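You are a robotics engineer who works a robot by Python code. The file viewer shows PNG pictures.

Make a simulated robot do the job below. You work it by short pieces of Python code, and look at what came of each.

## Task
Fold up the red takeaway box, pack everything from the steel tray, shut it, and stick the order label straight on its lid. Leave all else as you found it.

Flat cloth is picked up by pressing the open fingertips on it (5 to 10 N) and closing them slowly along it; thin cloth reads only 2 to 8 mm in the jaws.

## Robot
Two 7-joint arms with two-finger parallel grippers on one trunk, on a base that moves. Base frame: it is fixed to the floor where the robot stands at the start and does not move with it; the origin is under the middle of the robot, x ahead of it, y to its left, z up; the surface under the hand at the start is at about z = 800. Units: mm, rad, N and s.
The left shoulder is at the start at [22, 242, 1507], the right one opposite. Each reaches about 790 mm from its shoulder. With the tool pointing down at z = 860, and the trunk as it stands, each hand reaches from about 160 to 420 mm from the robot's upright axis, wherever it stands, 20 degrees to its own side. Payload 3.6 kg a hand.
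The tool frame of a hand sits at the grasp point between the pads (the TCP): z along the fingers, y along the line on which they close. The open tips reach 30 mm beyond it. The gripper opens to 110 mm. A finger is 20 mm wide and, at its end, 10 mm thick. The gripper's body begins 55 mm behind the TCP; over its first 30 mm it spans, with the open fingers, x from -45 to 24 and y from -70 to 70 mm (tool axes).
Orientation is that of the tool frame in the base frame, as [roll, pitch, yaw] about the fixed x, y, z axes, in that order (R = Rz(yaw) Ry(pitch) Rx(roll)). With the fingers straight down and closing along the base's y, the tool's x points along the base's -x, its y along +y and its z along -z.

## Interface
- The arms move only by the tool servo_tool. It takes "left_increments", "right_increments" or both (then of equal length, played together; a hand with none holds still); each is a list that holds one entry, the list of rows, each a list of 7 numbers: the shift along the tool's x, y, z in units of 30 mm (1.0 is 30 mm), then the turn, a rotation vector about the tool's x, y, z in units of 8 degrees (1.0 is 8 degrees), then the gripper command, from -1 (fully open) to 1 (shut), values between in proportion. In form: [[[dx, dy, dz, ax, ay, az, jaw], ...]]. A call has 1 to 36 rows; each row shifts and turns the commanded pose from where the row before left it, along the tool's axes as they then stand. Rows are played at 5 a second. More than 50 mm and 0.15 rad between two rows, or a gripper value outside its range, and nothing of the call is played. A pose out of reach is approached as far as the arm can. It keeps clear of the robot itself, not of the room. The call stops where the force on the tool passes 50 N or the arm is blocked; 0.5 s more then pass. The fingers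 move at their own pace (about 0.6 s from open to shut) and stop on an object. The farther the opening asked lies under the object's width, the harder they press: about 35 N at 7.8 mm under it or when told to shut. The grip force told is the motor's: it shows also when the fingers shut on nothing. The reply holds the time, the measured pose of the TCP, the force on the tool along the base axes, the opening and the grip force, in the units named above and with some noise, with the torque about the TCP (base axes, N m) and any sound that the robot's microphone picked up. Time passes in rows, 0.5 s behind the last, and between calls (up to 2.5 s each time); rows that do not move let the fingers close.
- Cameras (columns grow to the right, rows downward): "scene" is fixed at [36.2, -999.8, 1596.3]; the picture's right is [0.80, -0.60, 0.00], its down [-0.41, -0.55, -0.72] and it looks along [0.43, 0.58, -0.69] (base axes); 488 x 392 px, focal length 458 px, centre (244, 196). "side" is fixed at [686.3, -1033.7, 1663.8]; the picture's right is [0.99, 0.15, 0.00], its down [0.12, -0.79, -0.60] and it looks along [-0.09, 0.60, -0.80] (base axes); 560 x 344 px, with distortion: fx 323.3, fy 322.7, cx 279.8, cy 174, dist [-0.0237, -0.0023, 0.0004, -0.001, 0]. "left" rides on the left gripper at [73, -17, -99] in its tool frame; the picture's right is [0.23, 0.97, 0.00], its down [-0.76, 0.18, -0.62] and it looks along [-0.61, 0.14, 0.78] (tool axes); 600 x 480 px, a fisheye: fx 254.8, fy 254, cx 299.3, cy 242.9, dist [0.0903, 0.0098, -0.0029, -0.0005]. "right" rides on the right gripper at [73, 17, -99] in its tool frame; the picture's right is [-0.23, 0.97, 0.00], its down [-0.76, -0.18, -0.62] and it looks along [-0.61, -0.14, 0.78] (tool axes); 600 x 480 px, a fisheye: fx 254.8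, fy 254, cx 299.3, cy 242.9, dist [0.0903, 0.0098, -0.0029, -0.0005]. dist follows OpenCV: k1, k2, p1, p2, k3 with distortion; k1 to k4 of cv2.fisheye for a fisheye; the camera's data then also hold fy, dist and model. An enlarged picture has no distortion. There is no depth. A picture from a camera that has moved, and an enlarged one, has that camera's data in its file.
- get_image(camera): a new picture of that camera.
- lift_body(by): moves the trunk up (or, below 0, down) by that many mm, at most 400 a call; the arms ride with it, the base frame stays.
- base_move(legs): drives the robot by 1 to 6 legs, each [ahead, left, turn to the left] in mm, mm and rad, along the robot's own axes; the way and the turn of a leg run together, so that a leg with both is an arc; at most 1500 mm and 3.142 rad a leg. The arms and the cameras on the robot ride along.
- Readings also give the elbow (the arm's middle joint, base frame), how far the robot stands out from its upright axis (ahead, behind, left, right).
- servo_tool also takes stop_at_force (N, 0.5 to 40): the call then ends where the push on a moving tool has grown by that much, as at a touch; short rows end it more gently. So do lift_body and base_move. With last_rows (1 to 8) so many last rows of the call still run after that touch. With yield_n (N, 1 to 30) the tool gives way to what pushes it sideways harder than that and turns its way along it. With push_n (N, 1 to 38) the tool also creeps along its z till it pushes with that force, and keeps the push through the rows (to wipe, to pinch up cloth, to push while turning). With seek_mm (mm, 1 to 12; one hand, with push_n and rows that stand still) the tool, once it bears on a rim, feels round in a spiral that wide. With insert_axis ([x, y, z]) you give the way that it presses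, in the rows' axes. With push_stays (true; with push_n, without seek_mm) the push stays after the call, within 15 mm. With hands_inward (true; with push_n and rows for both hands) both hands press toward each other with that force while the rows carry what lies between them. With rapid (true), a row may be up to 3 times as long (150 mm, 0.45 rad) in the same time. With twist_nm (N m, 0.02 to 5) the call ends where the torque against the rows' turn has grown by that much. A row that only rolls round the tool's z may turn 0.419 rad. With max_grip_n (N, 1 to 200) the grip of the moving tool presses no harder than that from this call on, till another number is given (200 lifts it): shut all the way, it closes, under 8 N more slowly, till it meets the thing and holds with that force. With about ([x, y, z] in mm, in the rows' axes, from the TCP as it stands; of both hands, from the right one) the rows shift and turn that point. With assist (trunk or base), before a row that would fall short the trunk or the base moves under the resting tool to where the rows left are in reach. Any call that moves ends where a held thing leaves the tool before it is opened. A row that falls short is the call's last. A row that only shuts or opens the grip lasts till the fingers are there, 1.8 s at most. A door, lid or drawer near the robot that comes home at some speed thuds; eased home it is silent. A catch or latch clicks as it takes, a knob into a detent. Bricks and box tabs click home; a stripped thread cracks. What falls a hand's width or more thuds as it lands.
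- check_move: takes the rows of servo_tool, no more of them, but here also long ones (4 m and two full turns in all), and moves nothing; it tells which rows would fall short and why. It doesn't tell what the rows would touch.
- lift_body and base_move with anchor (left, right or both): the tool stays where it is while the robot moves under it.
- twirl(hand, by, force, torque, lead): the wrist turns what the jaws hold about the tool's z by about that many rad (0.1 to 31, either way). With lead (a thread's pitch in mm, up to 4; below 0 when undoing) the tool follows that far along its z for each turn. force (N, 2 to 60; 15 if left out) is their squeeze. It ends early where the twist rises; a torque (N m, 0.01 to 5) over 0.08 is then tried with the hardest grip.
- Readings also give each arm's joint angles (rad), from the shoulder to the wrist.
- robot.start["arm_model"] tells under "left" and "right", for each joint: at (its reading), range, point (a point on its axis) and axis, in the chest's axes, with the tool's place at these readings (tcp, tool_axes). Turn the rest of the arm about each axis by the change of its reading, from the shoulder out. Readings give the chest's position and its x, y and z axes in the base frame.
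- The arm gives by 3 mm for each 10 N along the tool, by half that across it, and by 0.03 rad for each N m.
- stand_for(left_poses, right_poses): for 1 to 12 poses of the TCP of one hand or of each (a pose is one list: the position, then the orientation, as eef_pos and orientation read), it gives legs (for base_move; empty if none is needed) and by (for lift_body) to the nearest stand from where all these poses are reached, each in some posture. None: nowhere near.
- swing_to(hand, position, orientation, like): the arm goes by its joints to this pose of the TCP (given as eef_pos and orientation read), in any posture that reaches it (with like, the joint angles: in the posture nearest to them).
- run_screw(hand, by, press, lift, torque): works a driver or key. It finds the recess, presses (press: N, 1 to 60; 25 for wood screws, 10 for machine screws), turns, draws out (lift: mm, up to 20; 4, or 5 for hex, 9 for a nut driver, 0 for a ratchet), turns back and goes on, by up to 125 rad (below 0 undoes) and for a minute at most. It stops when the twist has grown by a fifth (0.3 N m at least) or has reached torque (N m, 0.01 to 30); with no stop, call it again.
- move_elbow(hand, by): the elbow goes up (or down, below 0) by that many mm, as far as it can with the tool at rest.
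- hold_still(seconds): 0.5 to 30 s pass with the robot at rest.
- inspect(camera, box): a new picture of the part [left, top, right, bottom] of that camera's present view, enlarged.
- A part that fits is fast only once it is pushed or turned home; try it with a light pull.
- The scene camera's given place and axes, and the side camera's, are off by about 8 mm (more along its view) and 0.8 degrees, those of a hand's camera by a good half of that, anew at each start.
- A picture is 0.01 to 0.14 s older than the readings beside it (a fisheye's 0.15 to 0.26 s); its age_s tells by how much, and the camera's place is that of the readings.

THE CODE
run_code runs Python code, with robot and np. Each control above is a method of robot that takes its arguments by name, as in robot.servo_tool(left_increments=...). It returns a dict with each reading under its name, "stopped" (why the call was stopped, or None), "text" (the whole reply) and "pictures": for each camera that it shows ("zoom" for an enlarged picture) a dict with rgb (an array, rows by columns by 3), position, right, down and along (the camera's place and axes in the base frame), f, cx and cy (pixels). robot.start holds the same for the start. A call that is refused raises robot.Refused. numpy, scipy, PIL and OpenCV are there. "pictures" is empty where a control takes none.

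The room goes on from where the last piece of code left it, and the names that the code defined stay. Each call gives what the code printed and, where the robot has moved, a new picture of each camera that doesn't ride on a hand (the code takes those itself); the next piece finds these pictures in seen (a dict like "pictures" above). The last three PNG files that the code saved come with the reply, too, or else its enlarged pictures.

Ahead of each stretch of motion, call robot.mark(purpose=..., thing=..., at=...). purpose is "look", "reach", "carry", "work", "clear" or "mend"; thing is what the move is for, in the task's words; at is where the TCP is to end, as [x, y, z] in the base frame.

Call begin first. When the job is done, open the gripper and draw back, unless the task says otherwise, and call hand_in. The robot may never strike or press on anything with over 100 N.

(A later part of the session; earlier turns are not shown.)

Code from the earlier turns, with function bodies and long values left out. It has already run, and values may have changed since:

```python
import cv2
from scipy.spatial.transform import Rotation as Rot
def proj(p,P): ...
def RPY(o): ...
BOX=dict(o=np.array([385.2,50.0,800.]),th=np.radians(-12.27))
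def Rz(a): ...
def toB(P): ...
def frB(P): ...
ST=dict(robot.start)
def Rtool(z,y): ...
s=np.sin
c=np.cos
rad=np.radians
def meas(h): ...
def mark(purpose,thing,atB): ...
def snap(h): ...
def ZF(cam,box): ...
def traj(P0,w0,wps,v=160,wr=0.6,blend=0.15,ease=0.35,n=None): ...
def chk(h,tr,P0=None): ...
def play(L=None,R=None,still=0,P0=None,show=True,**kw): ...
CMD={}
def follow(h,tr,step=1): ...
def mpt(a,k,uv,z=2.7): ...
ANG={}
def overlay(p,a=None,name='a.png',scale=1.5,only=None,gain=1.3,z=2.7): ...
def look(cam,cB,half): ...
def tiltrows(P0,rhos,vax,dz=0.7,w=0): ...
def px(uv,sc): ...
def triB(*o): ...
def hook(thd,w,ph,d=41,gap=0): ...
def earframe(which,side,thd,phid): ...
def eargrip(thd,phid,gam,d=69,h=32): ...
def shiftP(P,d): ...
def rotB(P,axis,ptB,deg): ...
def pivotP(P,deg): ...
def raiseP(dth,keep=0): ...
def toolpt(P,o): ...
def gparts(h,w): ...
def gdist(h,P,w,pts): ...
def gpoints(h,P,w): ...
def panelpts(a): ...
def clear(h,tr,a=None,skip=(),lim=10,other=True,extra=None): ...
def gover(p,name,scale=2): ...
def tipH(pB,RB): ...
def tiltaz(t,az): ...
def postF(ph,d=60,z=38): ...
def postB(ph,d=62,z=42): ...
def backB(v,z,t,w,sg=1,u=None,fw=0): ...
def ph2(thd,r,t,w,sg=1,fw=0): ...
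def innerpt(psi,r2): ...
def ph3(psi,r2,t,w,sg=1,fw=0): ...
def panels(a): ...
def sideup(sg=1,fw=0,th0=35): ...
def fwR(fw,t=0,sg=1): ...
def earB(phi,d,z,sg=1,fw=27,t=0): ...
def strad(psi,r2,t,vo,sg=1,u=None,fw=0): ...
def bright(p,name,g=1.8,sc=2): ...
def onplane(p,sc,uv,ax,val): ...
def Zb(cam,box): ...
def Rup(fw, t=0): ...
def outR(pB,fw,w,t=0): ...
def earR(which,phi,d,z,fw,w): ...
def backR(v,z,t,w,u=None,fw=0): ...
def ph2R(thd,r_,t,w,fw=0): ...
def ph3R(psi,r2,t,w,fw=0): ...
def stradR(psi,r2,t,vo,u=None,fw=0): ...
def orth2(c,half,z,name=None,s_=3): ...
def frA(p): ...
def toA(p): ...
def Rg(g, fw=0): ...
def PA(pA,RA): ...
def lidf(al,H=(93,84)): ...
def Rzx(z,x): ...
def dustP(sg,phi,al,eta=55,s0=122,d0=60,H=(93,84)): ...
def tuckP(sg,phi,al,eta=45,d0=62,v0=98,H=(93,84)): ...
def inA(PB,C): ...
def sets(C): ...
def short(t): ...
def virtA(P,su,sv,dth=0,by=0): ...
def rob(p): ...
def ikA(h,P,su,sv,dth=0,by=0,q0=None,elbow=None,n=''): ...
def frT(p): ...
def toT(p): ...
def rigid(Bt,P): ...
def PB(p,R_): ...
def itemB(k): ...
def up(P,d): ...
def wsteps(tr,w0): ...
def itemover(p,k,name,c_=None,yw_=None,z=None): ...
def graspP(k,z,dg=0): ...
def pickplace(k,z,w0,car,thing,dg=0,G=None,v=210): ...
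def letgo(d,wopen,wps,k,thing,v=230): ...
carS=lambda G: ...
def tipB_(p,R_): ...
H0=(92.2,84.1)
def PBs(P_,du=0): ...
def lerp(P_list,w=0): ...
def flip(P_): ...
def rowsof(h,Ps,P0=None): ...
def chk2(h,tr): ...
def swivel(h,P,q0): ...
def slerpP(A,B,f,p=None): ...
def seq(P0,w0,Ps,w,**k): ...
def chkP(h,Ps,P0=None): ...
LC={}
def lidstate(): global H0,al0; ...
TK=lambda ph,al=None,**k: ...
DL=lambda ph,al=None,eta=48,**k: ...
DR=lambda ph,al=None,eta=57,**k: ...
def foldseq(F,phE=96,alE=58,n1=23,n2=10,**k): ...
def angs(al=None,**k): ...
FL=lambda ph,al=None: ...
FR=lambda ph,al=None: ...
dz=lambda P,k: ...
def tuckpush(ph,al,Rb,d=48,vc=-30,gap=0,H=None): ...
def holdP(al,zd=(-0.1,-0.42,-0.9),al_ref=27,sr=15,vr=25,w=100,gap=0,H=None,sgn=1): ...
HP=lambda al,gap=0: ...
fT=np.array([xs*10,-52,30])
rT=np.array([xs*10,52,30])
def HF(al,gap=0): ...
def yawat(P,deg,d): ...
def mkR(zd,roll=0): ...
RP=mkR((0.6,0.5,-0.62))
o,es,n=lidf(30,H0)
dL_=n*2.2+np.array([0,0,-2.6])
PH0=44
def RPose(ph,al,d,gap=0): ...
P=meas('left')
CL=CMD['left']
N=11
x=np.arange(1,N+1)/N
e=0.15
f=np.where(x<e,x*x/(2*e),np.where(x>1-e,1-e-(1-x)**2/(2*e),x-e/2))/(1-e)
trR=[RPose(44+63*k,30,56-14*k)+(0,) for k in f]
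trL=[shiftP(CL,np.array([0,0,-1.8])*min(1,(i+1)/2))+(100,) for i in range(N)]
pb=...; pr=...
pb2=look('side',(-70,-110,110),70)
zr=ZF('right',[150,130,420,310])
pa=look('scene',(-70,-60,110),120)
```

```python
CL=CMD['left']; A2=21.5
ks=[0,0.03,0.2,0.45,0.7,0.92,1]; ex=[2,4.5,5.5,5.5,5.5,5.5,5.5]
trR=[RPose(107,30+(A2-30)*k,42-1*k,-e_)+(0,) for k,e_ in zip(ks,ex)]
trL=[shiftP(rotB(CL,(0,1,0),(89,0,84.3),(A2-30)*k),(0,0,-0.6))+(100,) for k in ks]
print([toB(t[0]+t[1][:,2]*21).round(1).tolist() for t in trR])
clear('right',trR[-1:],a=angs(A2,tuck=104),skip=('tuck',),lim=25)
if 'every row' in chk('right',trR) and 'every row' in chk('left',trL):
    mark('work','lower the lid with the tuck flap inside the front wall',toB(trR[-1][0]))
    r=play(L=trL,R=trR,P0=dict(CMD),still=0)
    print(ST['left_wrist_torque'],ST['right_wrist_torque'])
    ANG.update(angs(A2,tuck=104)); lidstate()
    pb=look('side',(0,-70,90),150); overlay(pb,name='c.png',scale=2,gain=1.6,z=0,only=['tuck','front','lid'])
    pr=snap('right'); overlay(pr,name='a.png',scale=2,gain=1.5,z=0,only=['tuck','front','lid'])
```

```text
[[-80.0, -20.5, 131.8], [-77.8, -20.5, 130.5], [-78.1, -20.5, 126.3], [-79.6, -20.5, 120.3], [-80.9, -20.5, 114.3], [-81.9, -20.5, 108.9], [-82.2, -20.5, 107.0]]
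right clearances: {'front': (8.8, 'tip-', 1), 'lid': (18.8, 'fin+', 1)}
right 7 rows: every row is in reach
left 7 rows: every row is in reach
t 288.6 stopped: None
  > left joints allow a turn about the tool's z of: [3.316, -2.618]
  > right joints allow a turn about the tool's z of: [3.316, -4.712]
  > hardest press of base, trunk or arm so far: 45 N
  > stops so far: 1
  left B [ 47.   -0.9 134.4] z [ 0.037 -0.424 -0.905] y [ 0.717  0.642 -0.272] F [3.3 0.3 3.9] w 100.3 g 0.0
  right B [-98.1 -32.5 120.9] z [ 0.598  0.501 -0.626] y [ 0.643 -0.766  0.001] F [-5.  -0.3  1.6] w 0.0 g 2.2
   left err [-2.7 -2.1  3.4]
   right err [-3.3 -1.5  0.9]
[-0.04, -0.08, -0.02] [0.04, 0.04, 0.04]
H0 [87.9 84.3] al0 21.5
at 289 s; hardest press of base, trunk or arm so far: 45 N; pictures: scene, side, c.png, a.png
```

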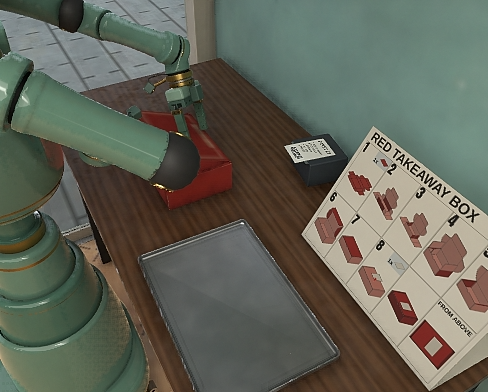

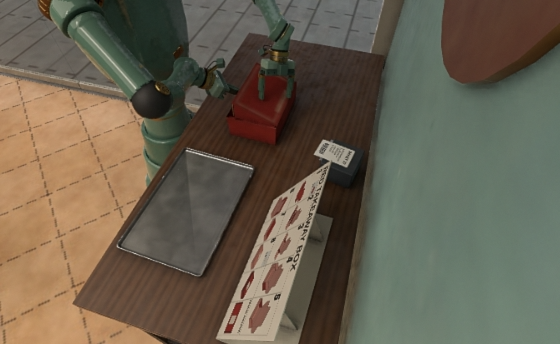

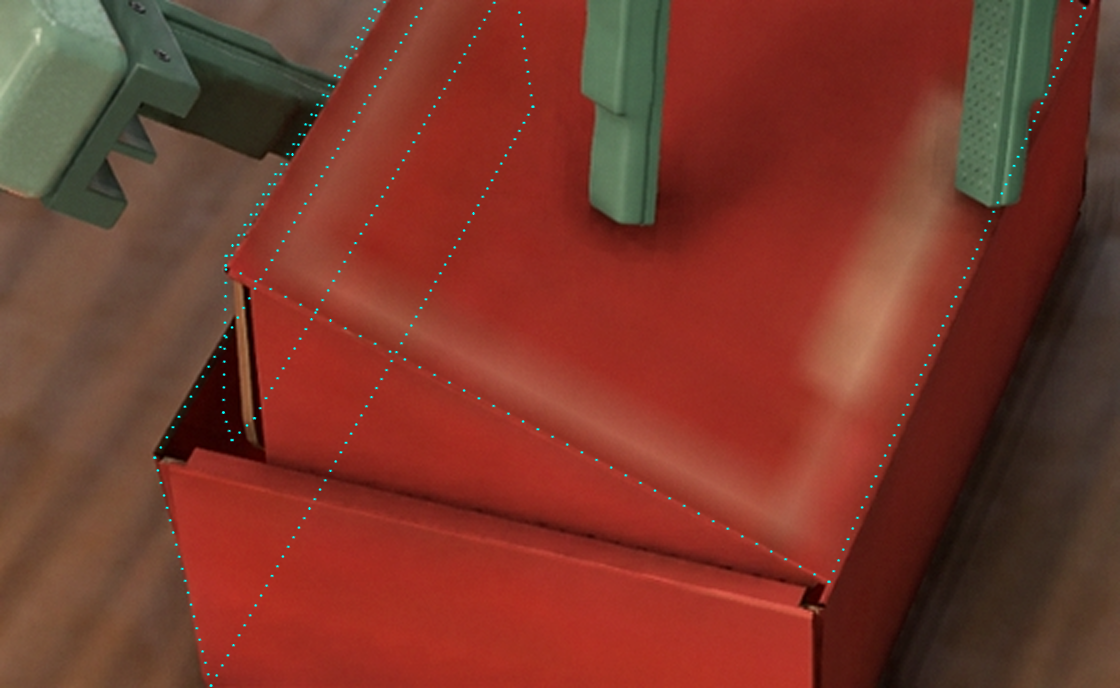

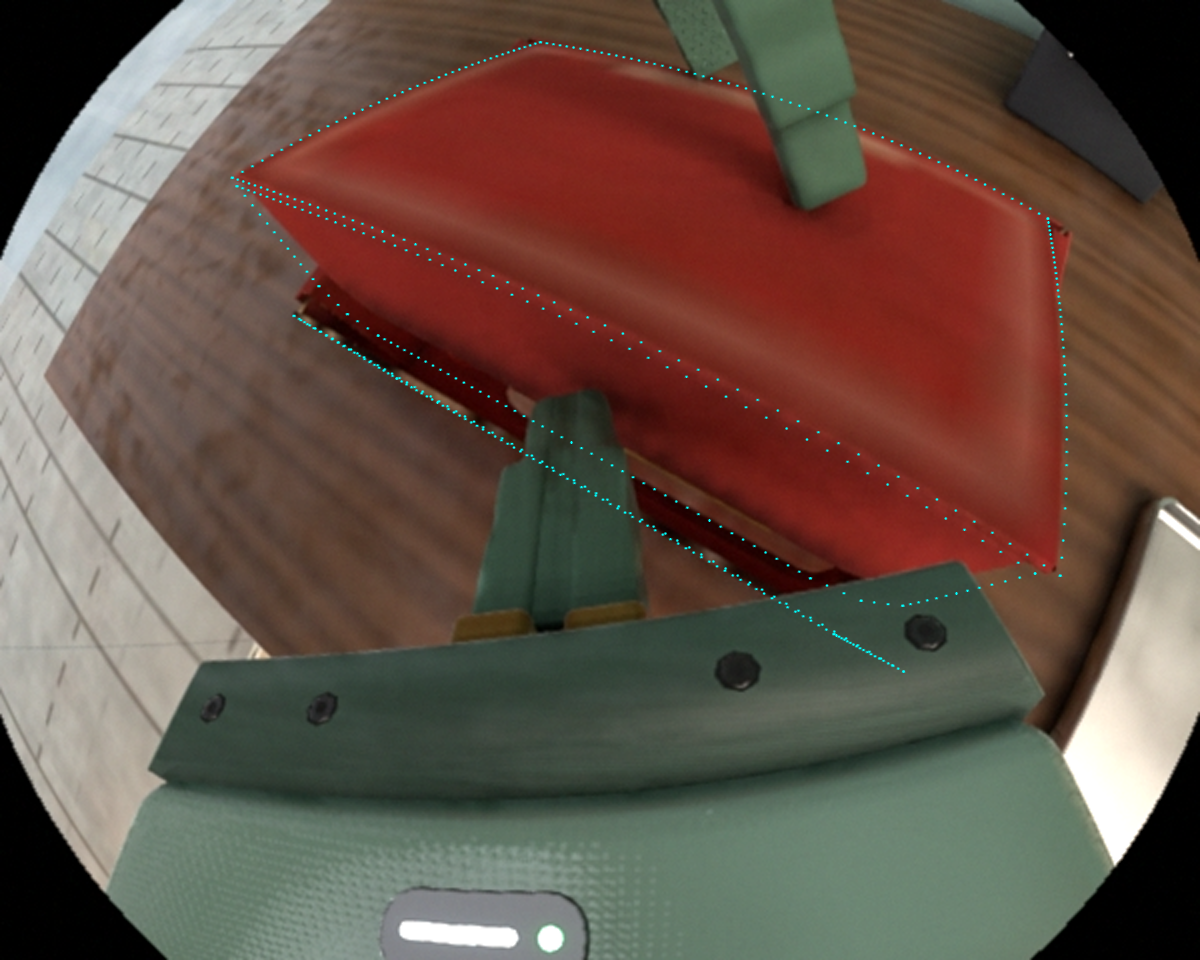

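```python
z1=ZF('scene',[392,300,472,380]); bright(z1,'a.png',1.2,2)
z2=ZF('scene',[345,245,435,335]); bright(z2,'b.png',1.2,2)
z3=ZF('side',[222,255,292,335]); bright(z3,'c.png',1.3,2)
```

```text
at 289 s; hardest press of base, trunk or arm so far: 45 N; pictures: a.png, b.png, c.png
```

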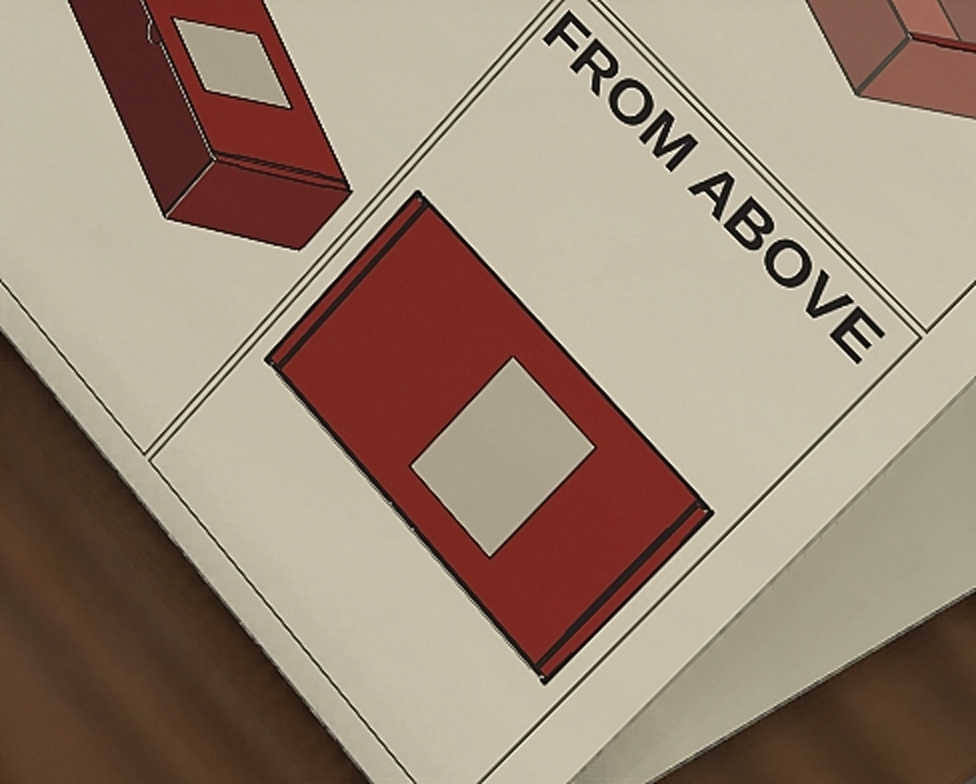

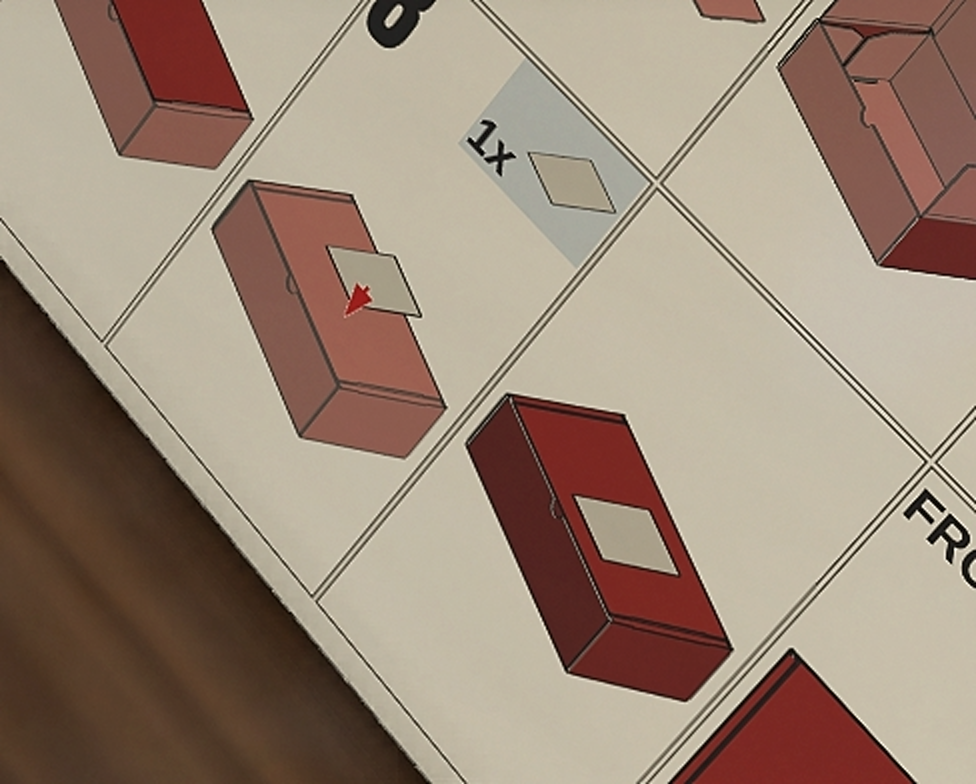

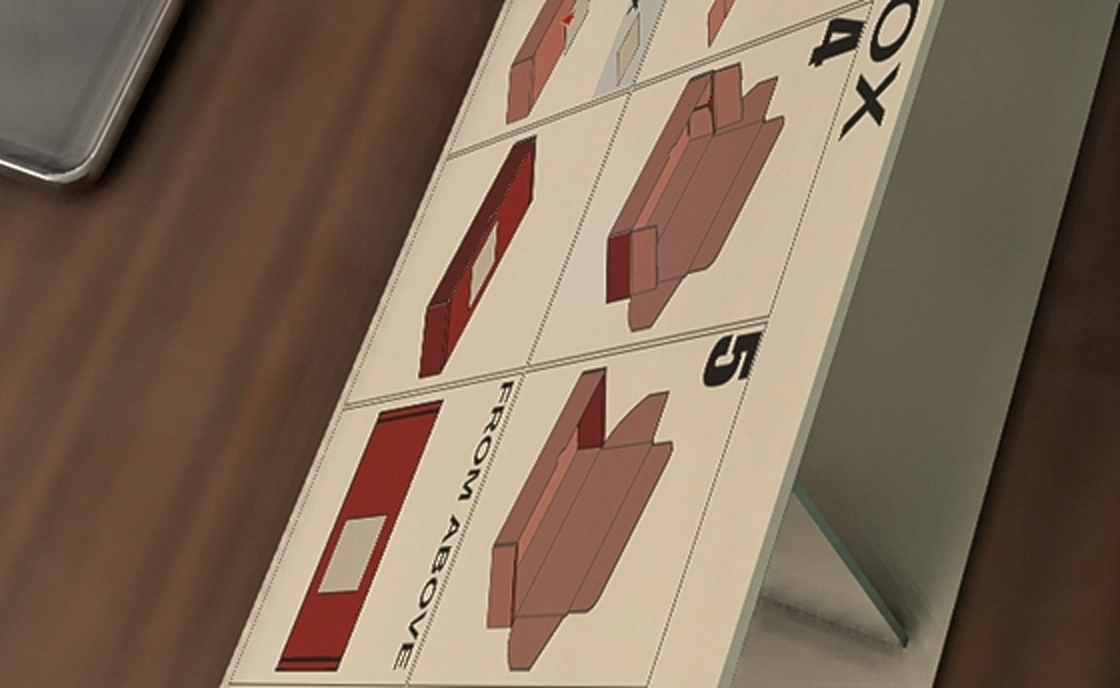

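```python
Hh=cv2.getPerspectiveTransform(np.float32([(418,191),(714,513),(545,684),(265,360)]),np.float32([(88,134.4),(88,-134.4),(-88,-134.4),(-88,134.4)]))
Q=cv2.perspectiveTransform(np.float32([[(513,357),(595,448),(490,557),(411,466)]]),Hh)[0]; print(Q.round(1),Q.mean(0))
for k in LC: print(k,toB(LC[k]).round(1),rob(LC[k]))
LN=(LC['NL']+LC['NR'])/2; LF=(LC['FL']+LC['FR'])/2; la=(LF-LN); la[2]=0; la/=np.linalg.norm(la); print('axis heading in box',np.degrees(np.arctan2(la[1],la[0])-BOX['th']),toB(LN))
print(ST['chest position'],ST['trunk travel left (down, up)'],ST['robot x, y, heading'])
print(rob(frT((264,-522,0))),toB(frT((264,-522,0))),toB(frT((416,-522,245))),toB(frT((0,-403,0))))
```

```text
[[ 56.5  17.9]
 [ 56.1 -57.1]
 [-56.4 -57. ]
 [-56.2  17.7]] [  0.015 -19.614]
NL [ 252.2 -122.3   75.3] [681. -92.  75.]
NR [ 237.9 -197.3   74.5] [ 666. -167.   74.]
FL [ 363.7 -144.3   76.5] [ 793. -116.   76.]
FR [ 350.  -219.4   75.8] [ 778. -191.   76.]
axis heading in box -11.150768901307002 [ 245.058 -159.789   74.876]
[87.9, -83.7, 1319.6] [-432.0, 331.0] [68.6, -83.7, -0.139]
[ 565. -342.    0.] [ 139.834 -373.814    0.   ] [ 291.815 -371.47   245.   ] [-125.97  -258.898    0.   ]
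at 289 s; hardest press of base, trunk or arm so far: 45 N; pictures: none, as the robot has not moved
```

```python
def labF(near,head,pitch=0):
    R_=Rz(head)@Rot.from_euler('y',rad(pitch)).as_matrix(); return (np.asarray(near,float),R_)   # x along label, y left, z up
def gripL(yaw=23,dep=17,side=-10):
    z=np.array([c(rad(yaw)),s(rad(yaw)),0]); Rl=Rtool(z,(0,0,-1)); return (np.array([dep,side,0])-30*z,Rl)
def comp(F,G): return (F[0]+F[1]@G[0],F[1]@G[1])
LAB0=labF(LN,np.arctan2(la[1],la[0])); GL=gripL()
pickP=comp(LAB0,GL); placeP=comp(labF(frB((6-57,-19.6,101)),BOX['th'],8),GL)
print(toB(pickP[0]),(Rz(BOX['th']).T@pickP[1]).round(2),toB(placeP[0]))
def vpose(P,du,dv,by):
    x,y,h=ST['robot x, y, heading']; return (P[0]-Rz(h)@[du-0.11*by,dv,by],P[1])
for du,dv,by in((0,0,-80),(0,0,-130),(0,0,-180),(-50,0,-130),(-50,0,-180),(-40,60,-130),(-40,60,-180),(0,80,-130)):
    print(du,dv,by)
    for nm,P in(('pick',pickP),('place',placeP)):
        V=vpose(P,du,dv,by)
        for s_ in swivel('right',V,[0.5,0.3,-1.0,1.5,2.0,-0.3,1.0])[1:5:1]:
            e_=np.array(s_[0],float)+[du-0.11*by,dv,by]; print('   ',nm,e_.round(0),s_[1],s_[2])
```

```text
[ 230.442 -179.048   74.876] [[ 0.21  0.    0.98]
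 [-0.98  0.    0.21]
 [ 0.   -1.    0.  ]] [-61.512 -41.322 102.477]
0 0 -80
    pick [-228. -254.  166.] 0.0 [ 0.47 -0.07 -0.09  0.93  2.84 -0.27  1.97]
    pick [-228. -255.  166.] 0.0 [ 0.47 -0.07 -0.09  0.93  2.84 -0.27  1.97]
    pick [-228. -255.  166.] 0.0 [ 0.47 -0.07 -0.09  0.93  2.84 -0.27  1.97]
    pick [-228. -255.  166.] 0.0 [ 0.47 -0.07 -0.09  0.93  2.84 -0.27  1.97]
    place [-175. -382.  224.] 0.0 [ 0.85  0.42 -1.98  1.97  1.74  1.7   2.92]
    place [-176. -382.  223.] 0.0 [ 0.85  0.43 -1.97  1.97  1.74  1.7   2.92]
    place [-175. -382.  224.] 0.0 [ 0.85  0.42 -1.97  1.97  1.74  1.7   2.92]
    place [-166. -377.  231.] 0.0 [ 0.89  0.41 -2.02  1.97  1.75  1.75  2.93]
0 0 -130
    pick [-239. -271.  107.] 0.0 [ 0.41 -0.01 -0.19  1.21  2.2  -0.02  2.58]
    pick [-238. -274.  107.] 0.0 [ 0.42  0.   -0.2   1.21  2.84 -0.01  1.95]
    pick [-238. -274.  107.] 0.0 [ 0.42  0.   -0.2   1.21  2.84 -0.01  1.95]
    pick [-238. -274.  107.] 0.1 [ 0.42  0.   -0.2   1.21  2.84 -0.01  1.95]
    place [-185. -398.  168.] 0.0 [ 0.78  0.48 -1.81  2.14  1.79  1.67  2.73]
    place [-178. -396.  174.] 0.0 [ 0.82  0.48 -1.85  2.14  1.79  1.7   2.74]
    place [-172. -394.  179.] 0.0 [ 0.85  0.47 -1.88  2.14  1.78  1.73  2.75]
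    place [-158. -388.  189.] 0.0 [ 0.91  0.45 -1.95  2.14  1.78  1.8   2.76]
0 0 -180
    pick [-234. -293.   56.] 0.0 [ 0.41  0.07 -0.28  1.41  2.84  0.21  1.92]
    pick [-217. -343.   72.] 0.0 [ 0.49  0.26 -0.54  1.41  2.25  0.34  2.7 ]
    pick [-197. -376.   95.] 0.0 [ 0.59  0.38 -0.78  1.41  2.1   0.5   2.98]
    pick [-197. -376.   95.] 0.1 [ 0.59  0.38 -0.78  1.41  2.1   0.5   2.98]
    place [-197. -402.  106.] 0.0 [ 0.69  0.5  -1.63  2.3   1.85  1.65  2.52]
    place [-181. -400.  118.] 0.0 [ 0.77  0.49 -1.71  2.3   1.84  1.72  2.54]
    place [-169. -398.  128.] 0.0 [ 0.83  0.48 -1.76  2.3   1.83  1.77  2.56]
    place [-150. -392.  145.] 0.0 [ 0.92  0.46 -1.85  2.3   1.82  1.86  2.59]
-50 0 -130
    pick [-235. -259.  141.] 0.0 [ 0.62 -0.05 -0.14  0.88  2.82 -0.16  2.  ]
    pick [-234. -260.  141.] 0.0 [ 0.62 -0.04 -0.15  0.88  2.84 -0.16  1.99]
    pick [-234. -260.  141.] 0.0 [ 0.62 -0.04 -0.15  0.88  2.84 -0.16  1.99]
    pick [-234. -260.  141.] 0.0 [ 0.62 -0.04 -0.15  0.88  2.84 -0.16  1.99]
    place [-267. -402.  147.] 0.0 [ 0.62  0.5  -1.5   2.04  1.95  1.32  2.75]
    place [-242. -402.  165.] 0.0 [ 0.74  0.5  -1.63  2.04  1.94  1.42  2.8 ]
    place [-226. -400.  178.] 0.0 [ 0.82  0.49 -1.71  2.04  1.94  1.49  2.83]
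    place [-205. -394.  196.] 0.0 [ 0.93  0.47 -1.83  2.04  1.93  1.58  2.87]
-50 0 -180
    pick [-237. -282.   83.] 0.0 [ 0.58  0.04 -0.27  1.14  2.84  0.09  1.99]
    pick [-228. -314.   93.] 0.0 [ 0.63  0.16 -0.49  1.14  2.09  0.2   2.91]
    pick [-225. -320.   96.] 0.0 [ 0.65  0.18 -0.54  1.14  2.04  0.23  2.98]
    pick [-225. -321.   96.] 0.1 [ 0.65  0.19 -0.54  1.14  2.04  0.23  2.98]
    place [-278. -398.   85.] 0.0 [ 0.53  0.48 -1.32  2.2   2.06  1.32  2.5 ]
    place [-246. -404.  108.] 0.0 [ 0.68  0.5  -1.47  2.19  2.03  1.44  2.58]
    place [-225. -404.  126.] 0.0 [ 0.79  0.51 -1.59  2.19  2.02  1.52  2.63]
    place [-198. -401.  152.] 0.0 [ 0.93  0.5  -1.73  2.19  2.    1.63  2.7 ]
-40 60 -130
    pick [-238. -202.  130.] 0.0 [ 0.56 -0.07  0.15  0.98  1.84 -0.34  2.9 ]
    pick [-236. -251.  133.] 0.0 [ 0.57  0.13 -0.24  0.98  2.84 -0.14  2.17]
    pick [-236. -251.  133.] 0.0 [ 0.57  0.13 -0.24  0.98  2.84 -0.14  2.17]
    pick [-236. -251.  133.] 0.0 [ 0.57  0.13 -0.24  0.98  2.84 -0.14  2.17]
    place [-269. -398.  176.] 0.0 [ 0.65  0.7  -1.55  2.16  1.92  1.29  2.87]
    place [-239. -396.  197.] 0.0 [ 0.81  0.69 -1.73  2.16  1.89  1.42  2.92]
    place [-223. -392.  210.] 0.0 [ 0.89  0.68 -1.83  2.16  1.88  1.48  2.95]
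    place [-203. -385.  226.] 0.0 [ 1.01  0.65 -1.96  2.16  1.87  1.58  2.98]
-40 60 -180
    pick [-237. -280.   84.] 0.0 [ 0.56  0.23 -0.35  1.22  2.84  0.09  2.19]
    pick [-237. -280.   84.] 0.0 [ 0.56  0.23 -0.35  1.22  2.84  0.09  2.19]
    pick [-230. -304.   95.] 0.0 [ 0.6   0.32 -0.52  1.22  2.16  0.17  2.98]
    pick [-230. -304.   95.] 0.0 [ 0.6   0.32 -0.52  1.22  2.16  0.17  2.98]
    place [-306. -394.   99.] 0.0 [ 0.41  0.68 -1.21  2.32  2.09  1.19  2.57]
    place [-259. -403.  133.] 0.0 [ 0.67  0.72 -1.48  2.32  2.02  1.36  2.69]
    place [-232. -403.  155.] 0.0 [ 0.82  0.72 -1.65  2.32  1.99  1.47  2.75]
    place [-203. -398.  182.] 0.0 [ 1.    0.7  -1.83  2.32  1.96  1.59  2.82]
0 80 -130
    pick [-241. -243.  109.] 0.1 [ 0.41  0.16 -0.16  1.22  1.99 -0.12  2.98]
    pick [-240. -250.  110.] 0.0 [ 0.41  0.18 -0.2   1.22  2.15 -0.09  2.85]
    pick [-238. -261.  113.] 0.0 [ 0.42  0.23 -0.27  1.22  2.84 -0.05  2.2 ]
    pick [-238. -261.  113.] 0.0 [ 0.42  0.23 -0.27  1.22  2.84 -0.05  2.2 ]
    place [-161. -373.  238.] 0.1 [ 1.07  0.67 -2.15  2.26  1.72  1.77  2.95]
    place [-169. -378.  232.] 0.0 [ 1.03  0.69 -2.1   2.26  1.72  1.73  2.94]
    place [-170. -378.  231.] 0.0 [ 1.02  0.69 -2.09  2.26  1.73  1.72  2.94]
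    place [-161. -373.  238.] 0.0 [ 1.07  0.67 -2.15  2.26  1.72  1.77  2.95]
at 289 s; hardest press of base, trunk or arm so far: 45 N; pictures: none, as the robot has not moved
```

```python
BY=-80
preP=up(pickP,50); waitP=shiftP(preP,(0,0,-BY))
CR=CMD['right']; CL=CMD['left']
r1=shiftP(CR,(-22,-8,16))
trR=traj(CR,0,[(r1,0,110),(slerpP(r1,waitP,0.25,(-118,-150,165)),0),(slerpP(r1,waitP,0.6,(-10,-215,172)),0),(waitP,20)],v=210,wr=0.6,blend=0.15)
trR=wsteps(trR,0); n=len(trR); print(n,toB(waitP[0]))
xx=np.clip((np.arange(1,n+1)-1.5)/9,0,1); kk=xx*xx*(3-2*xx)
trL=[shiftP(rotB(CL,(0,1,0),(89,0,84.3),(2.5-A2)*k),(0,0,0))+(100,) for k in kk]
for i in range(n):
    a=angs(A2+(2.5-A2)*kk[i],tuck=92); pp=panelpts(a); t=trR[i]; out={}
    pp['L']=gpoints('left',trL[i][:2],100)
    for k,pts in pp.items():
        m=min((d.min(),part) for part,d in gdist('right',t[:2],t[2],pts).items())
        if m[0]<25: out[k]=(round(m[0]-1.35,1),m[1])
    if out: print(i+1,toB(t[0]).round(0),round(t[2]),out)
chk('right',trR);chk('left',trL); follow('right',trR,2)
V=lambda P: vpose(P,0,0,BY)
mid=slerpP(pickP,placeP,0.35,(130,-200,135)); mid2=slerpP(pickP,placeP,0.7,(-40,-150,150))
fut=[V(preP),V(pickP),V(shiftP(pickP,(-20,0,30))),V(mid),V(mid2),V(shiftP(placeP,(0,0,25))),V(placeP),V(up(placeP,40))]
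chk2('right',trR[::2]+traj(trR[-1][:2],0,[(p,0) for p in fut],v=220,blend=0.01,ease=0))
```

```text
19 [ 181.508 -189.315  154.876]
1 [-99. -33. 123.] 0 {'front': (np.float64(11.4), 'tip-'), 'lid': (np.float64(19.7), 'fin+'), 'tuck': (np.float64(-5.9), 'tip+')}
2 [-110.  -42.  132.] 0 {'front': (np.float64(20.6), 'tip+'), 'lid': (np.float64(23.2), 'tip+'), 'tuck': (np.float64(1.5), 'tip+')}
3 [-116.  -63.  142.] 0 {'lid': (np.float64(17.5), 'tip+'), 'tuck': (np.float64(10.1), 'tip+')}
4 [-117.  -89.  149.] 0 {'lid': (np.float64(13.0), 'tip+'), 'tuck': (np.float64(12.9), 'tip+')}
5 [-117. -117.  156.] 0 {'lid': (np.float64(18.3), 'tip+'), 'tuck': (np.float64(18.2), 'tip+')}
right 19 rows: every row is in reach
left 19 rows: every row is in reach
1 [ 1.06  0.45 -2.06  2.05  2.55  1.28  1.25] 0.0 elb [-147. -388.  351.] wr [-214. -129.  241.]
3 [ 1.03  0.57 -2.06  2.18  2.43  1.3   1.31] 0.0 elb [-166. -425.  353.] wr [-234. -162.  252.]
5 [ 0.95  0.81 -2.03  2.25  2.22  1.14  1.61] 0.0 elb [-211. -487.  364.] wr [-244. -223.  249.]
7 [ 0.89  0.97 -1.97  2.23  2.03  0.99  2.  ] 0.0 elb [-246. -522.  378.] wr [-238. -267.  240.]
9 [ 0.85  1.01 -1.88  2.12  1.87  0.92  2.4 ] 0.0 elb [-256. -528.  380.] wr [-211. -289.  224.]
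11 [ 0.83  1.   -1.81  2.    1.74  0.93  2.76] 0.0 elb [-256. -527.  377.] wr [-182. -303.  209.]
13 [ 0.72  0.92 -1.59  1.83  1.7   0.88  3.  ] 0.0 elb [-254. -508.  351.] wr [-140. -295.  191.]
15 [ 0.14  0.45 -0.55  1.62  1.57  0.19  3.  ] 0.0 elb [-339. -403.  235.] wr [ -89. -271.  174.]
17 [ 0.52  0.51 -1.03  1.35  1.57  0.63  3.  ] 0.0 elb [-246. -409.  271.] wr [ -35. -244.  161.]
19 [ 0.64  0.43 -1.13  1.18  1.57  0.72  3.  ] 0.0 elb [-215. -384.  279.] wr [  -4. -228.  155.]
    right ok
at 289 s; hardest press of base, trunk or arm so far: 45 N; pictures: scene, side
```

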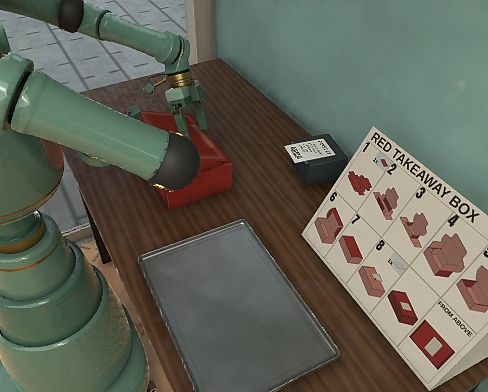

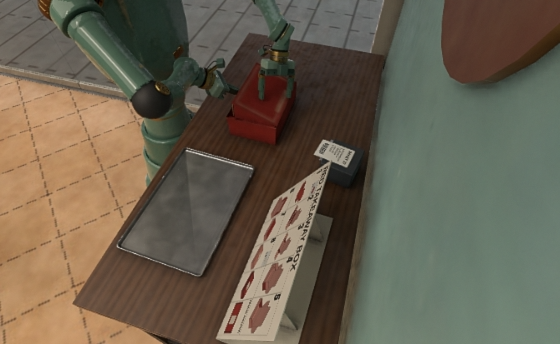

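```python
ok=True
for pitch,dy,by in((3,0,-80),(12,0,-80),(8,6,-80),(8,-6,-80),(8,0,-110)):
    pl_=comp(labF(frB((6-57,-19.6,101)),BOX['th']+rad(dy),pitch),GL); V=lambda P: vpose(P,0,0,by)
    fut=[V(preP),V(pickP),V(shiftP(pickP,(-20,0,30))),V(mid),V(mid2),V(shiftP(pl_,(0,0,25))),V(pl_),V(up(pl_,40))]
    chk2('right',trR[::2]+traj(trR[-1][:2],0,[(p,0) for p in fut],v=220,blend=0.01,ease=0))
mark('work','shut the lid; right hand on to the order label',toB(trL[-1][0]))
r=play(L=trL,R=trR,P0=dict(CMD))
print(ST['left_wrist_torque'],ST['right_joint angles'],toB(ST['right_elbow']))
ANG.update(angs(3,tuck=88)); lidstate()
pb=look('side',(0,-40,70),200); overlay(pb,name='c.png',scale=2,gain=1.6,z=0,only=['lid','front','oR'])
pa=look('scene',(0,-20,70),200); overlay(pa,name='a.png',scale=2,gain=1.4,z=0,only=['lid','front','oR'])
```

```text
right ok
    right ok
    right ok
    right short at [[-110.0, -52.0, 188.0]] row 23: the arm would meet the robot's body; short by 19.0 mm and 0.0 rad
    right short at [[-110.0, -57.0, 218.0]] row 23: the arm would meet the robot's body; short by 7.0 mm and 0.0 rad
t 293.3 stopped: None
  > left joints allow a turn about the tool's z of: [4.712, -2.967]
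  > right joints allow a turn about the tool's z of: [1.047, 0.0]
  > hardest press of base, trunk or arm so far: 45 N
  > stops so far: 1
  left B [ 32.7  -0.9 118.8] z [ 0.329 -0.424 -0.844] y [ 0.766  0.643 -0.025] F [2.2 0.  4.1] w 100.3 g 0.0
  right B [ 181.3 -189.2  155.3] z [ 0.978  0.21  -0.004] y [-0.004 -0.003 -1.   ] F [0.1 0.8 0.2] w 19.9 g 0.0
   left err [-3.9 -2.1  3.1]
   right err [-0.2  0.1  0.4]
[-0.05, 0.02, 0.11] [0.298, -0.141, 0.059, 1.192, 2.065, -0.279, 2.616] [-287.102 -237.834  225.7  ]
H0 [87.9 84.3] al0 3.0
at 293 s; hardest press of base, trunk or arm so far: 45 N; pictures: scene, side, c.png, a.png
```

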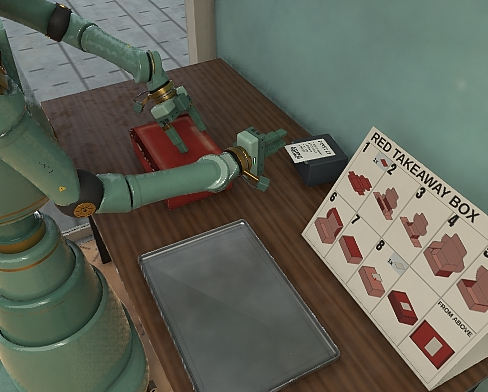

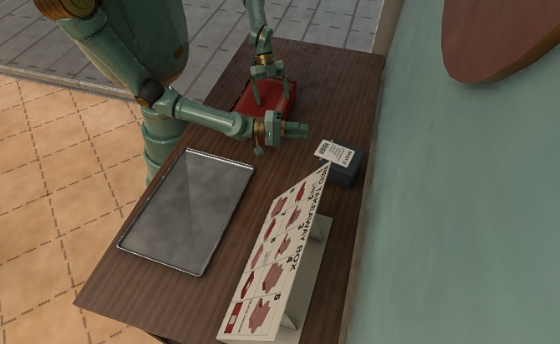

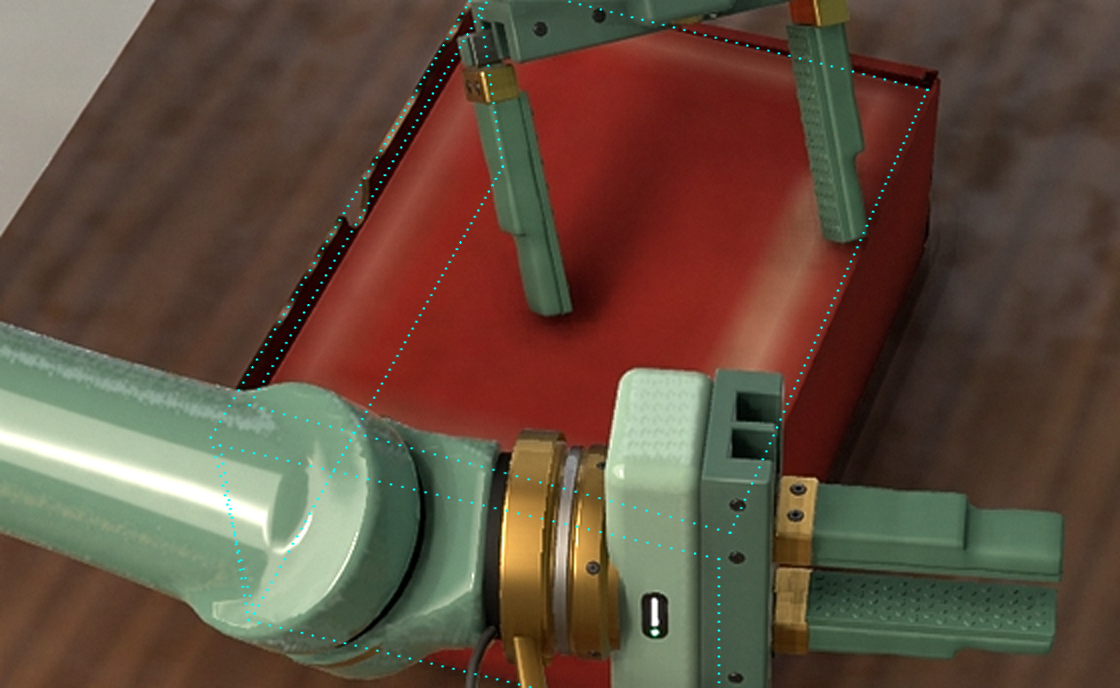

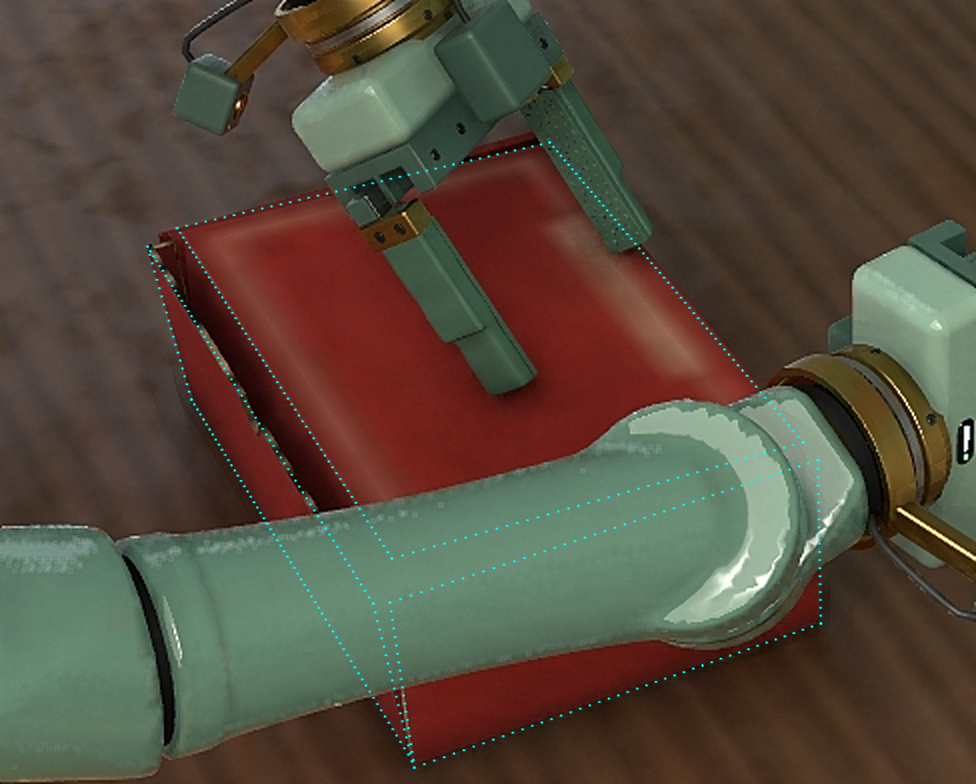

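```python
CL=CMD['left']
trL=[rotB(CL,(0,1,0),(72,0,86),-d_)+(100,) for d_ in (1.5,3,4.5,6,7.2,8.4)]
mark('work','press the lid home',toB(trL[-2][0]))
r=play(L=trL,P0={'left':CL},stop_at_force=8)
P=meas('left'); print([toB(P[0]+P[1]@T_).round(1) for T_ in(fT,rT)],ST['left_wrist_torque'])
ANG.update(angs(-1,tuck=86)); lidstate()
pb=look('side',(0,-40,70),200); overlay(pb,name='c.png',scale=2,gain=1.6,z=0,only=['lid','front','oR'])
pa=look('scene',(0,20,70),170); overlay(pa,name='a.png',scale=2,gain=1.4,z=0,only=['lid','front','oR'])
```

```text
t 295.2 stopped: stopped in row 6 (left hand): the force on the tool changed by as much as was asked; the commanded pose now lies on the row's line, as far along as the tool got
  > left joints allow a turn about the tool's z of: [5.061, -3.142]
  > hardest press of base, trunk or arm so far: 45 N
  > stops so far: 1
  > stopped in row 6 (left hand): the force on the tool changed by as much as was asked; the commanded pose now lies on the row's line, as far along as the tool got
  left B [ 30.2  -1.6 117.1] z [ 0.429 -0.432 -0.793] y [0.764 0.642 0.063] F [0.5 1.4 4.4] w 100.2 g 0.0
  right B [ 180.8 -188.1  155.8] z [ 0.978  0.21  -0.004] y [-0.003 -0.005 -1.   ] F [ 0.4 -0.1 -0.6] w 19.9 g 0.1
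   left err [-2.4 -2.8  6.9]
[array([ -1.5, -41.6,  84. ]), array([78. , 25.2, 90.5])] [-0.1, 0.11, 0.02]
H0 [87.9 84.3] al0 -1.0
at 295 s; hardest press of base, trunk or arm so far: 45 N; pictures: scene, side, c.png, a.png
```

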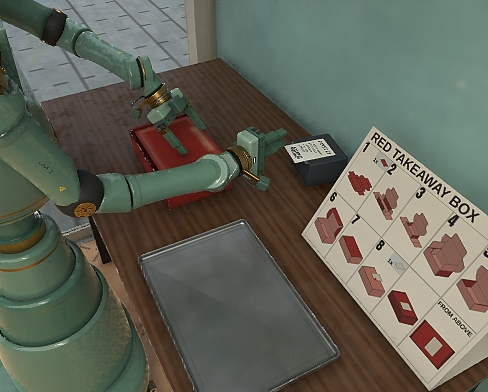

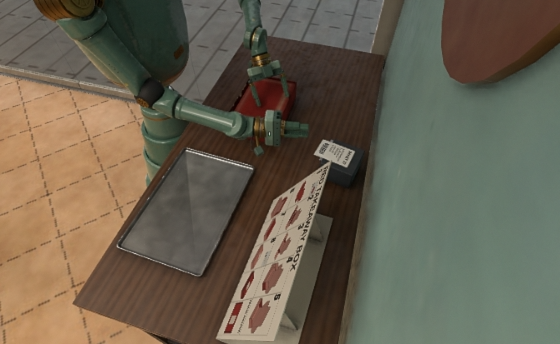

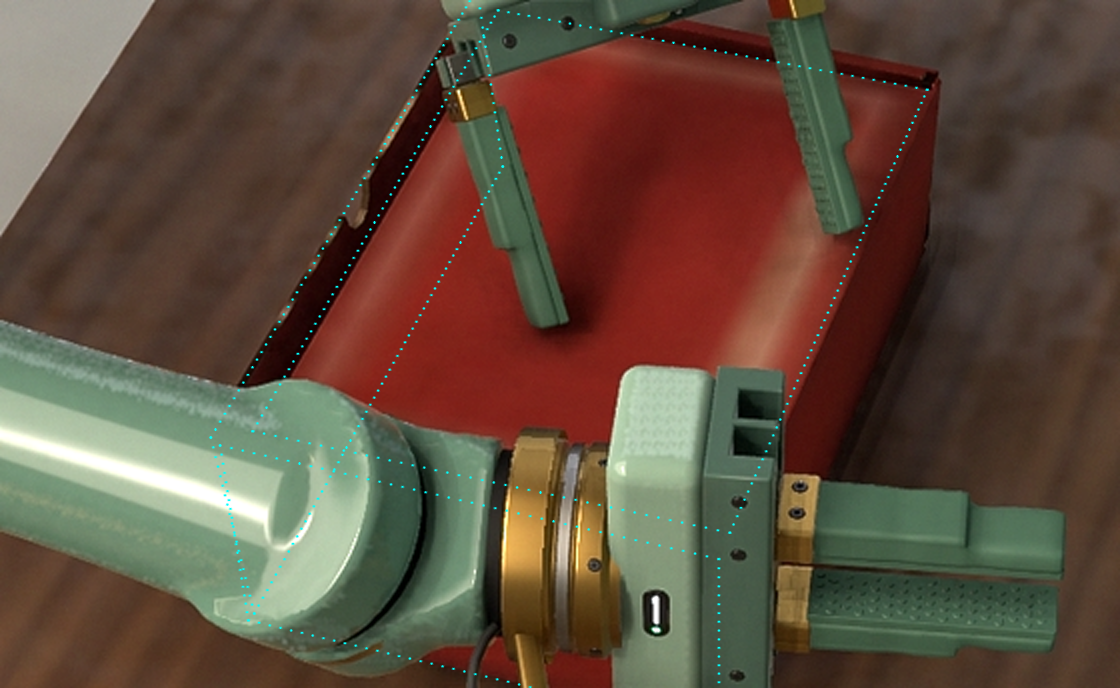

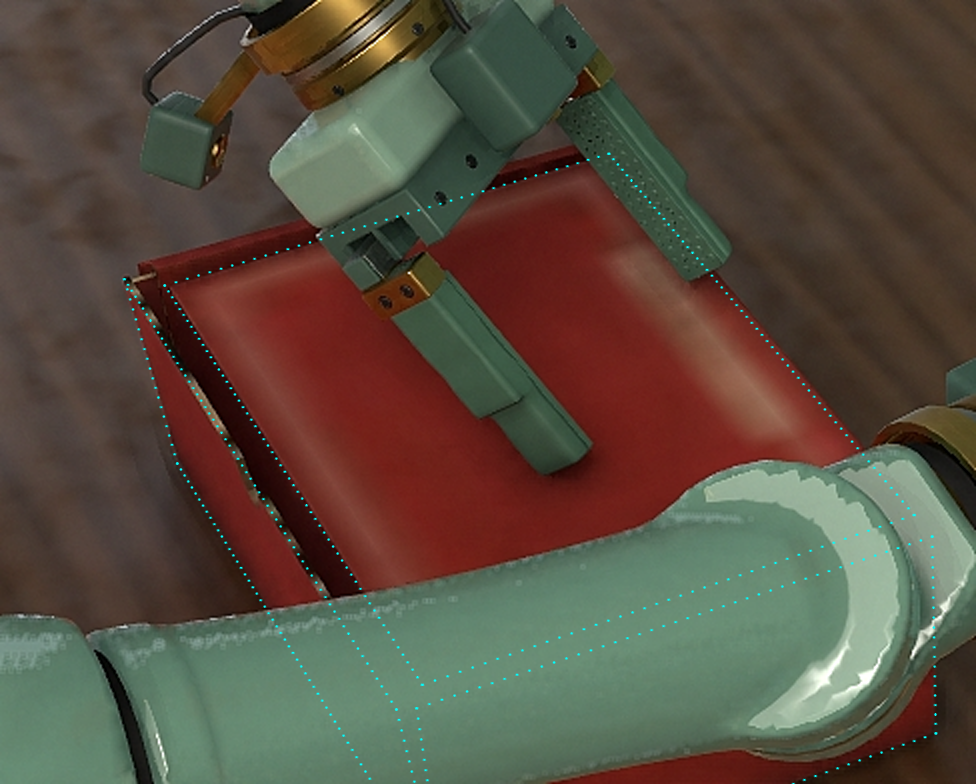

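```python
RL=Rtool((0,0,-1),(0,1,0)); LW=PB((42,-19.6,200),RL); L0=meas('left')
trL=traj(L0,100,[(shiftP(L0,(2,0,22)),100,70),(LW,34)],v=120,wr=0.55,blend=0.15); trL=wsteps(trL,100)
clear('left',trL[2:],lim=20)
if 'every row' in chk('left',trL):
    mark('clear','lid of the red takeaway box',toB(LW[0]))
    r=play(L=trL)
    pb=look('side',(0,-40,70),200); overlay(pb,name='c.png',scale=2,gain=1.6,z=0,only=['lid','front','oR'])
    pa=look('scene',(0,20,70),170); overlay(pa,name='a.png',scale=2,gain=1.4,z=0,only=['lid','front','oR'])
    pl=snap('left'); overlay(pl,name='b.png',scale=2,gain=1.5,z=0,only=['lid','front','oR','oL'])
```

```text
left clearances: {}
left 14 rows: every row is in reach
t 298.6 stopped: None
  > left joints allow a turn about the tool's z of: [4.712, -1.222]
  > hardest press of base, trunk or arm so far: 45 N
  > stops so far: 1
  left B [ 43.3 -19.4 196.7] z [-0.     0.008 -1.   ] y [-0.     1.     0.008] F [-0.1 -0.  -0.1] w 34.5 g 0.0
  right B [ 181.2 -188.1  155.5] z [ 0.978  0.21  -0.004] y [-0.003 -0.005 -1.   ] F [-0.3 -1.1 -0.1] w 19.9 g 0.0
   left err [ 1.3  0.2 -3.3]
at 299 s; hardest press of base, trunk or arm so far: 45 N; pictures: scene, side, c.png, a.png, b.png
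```

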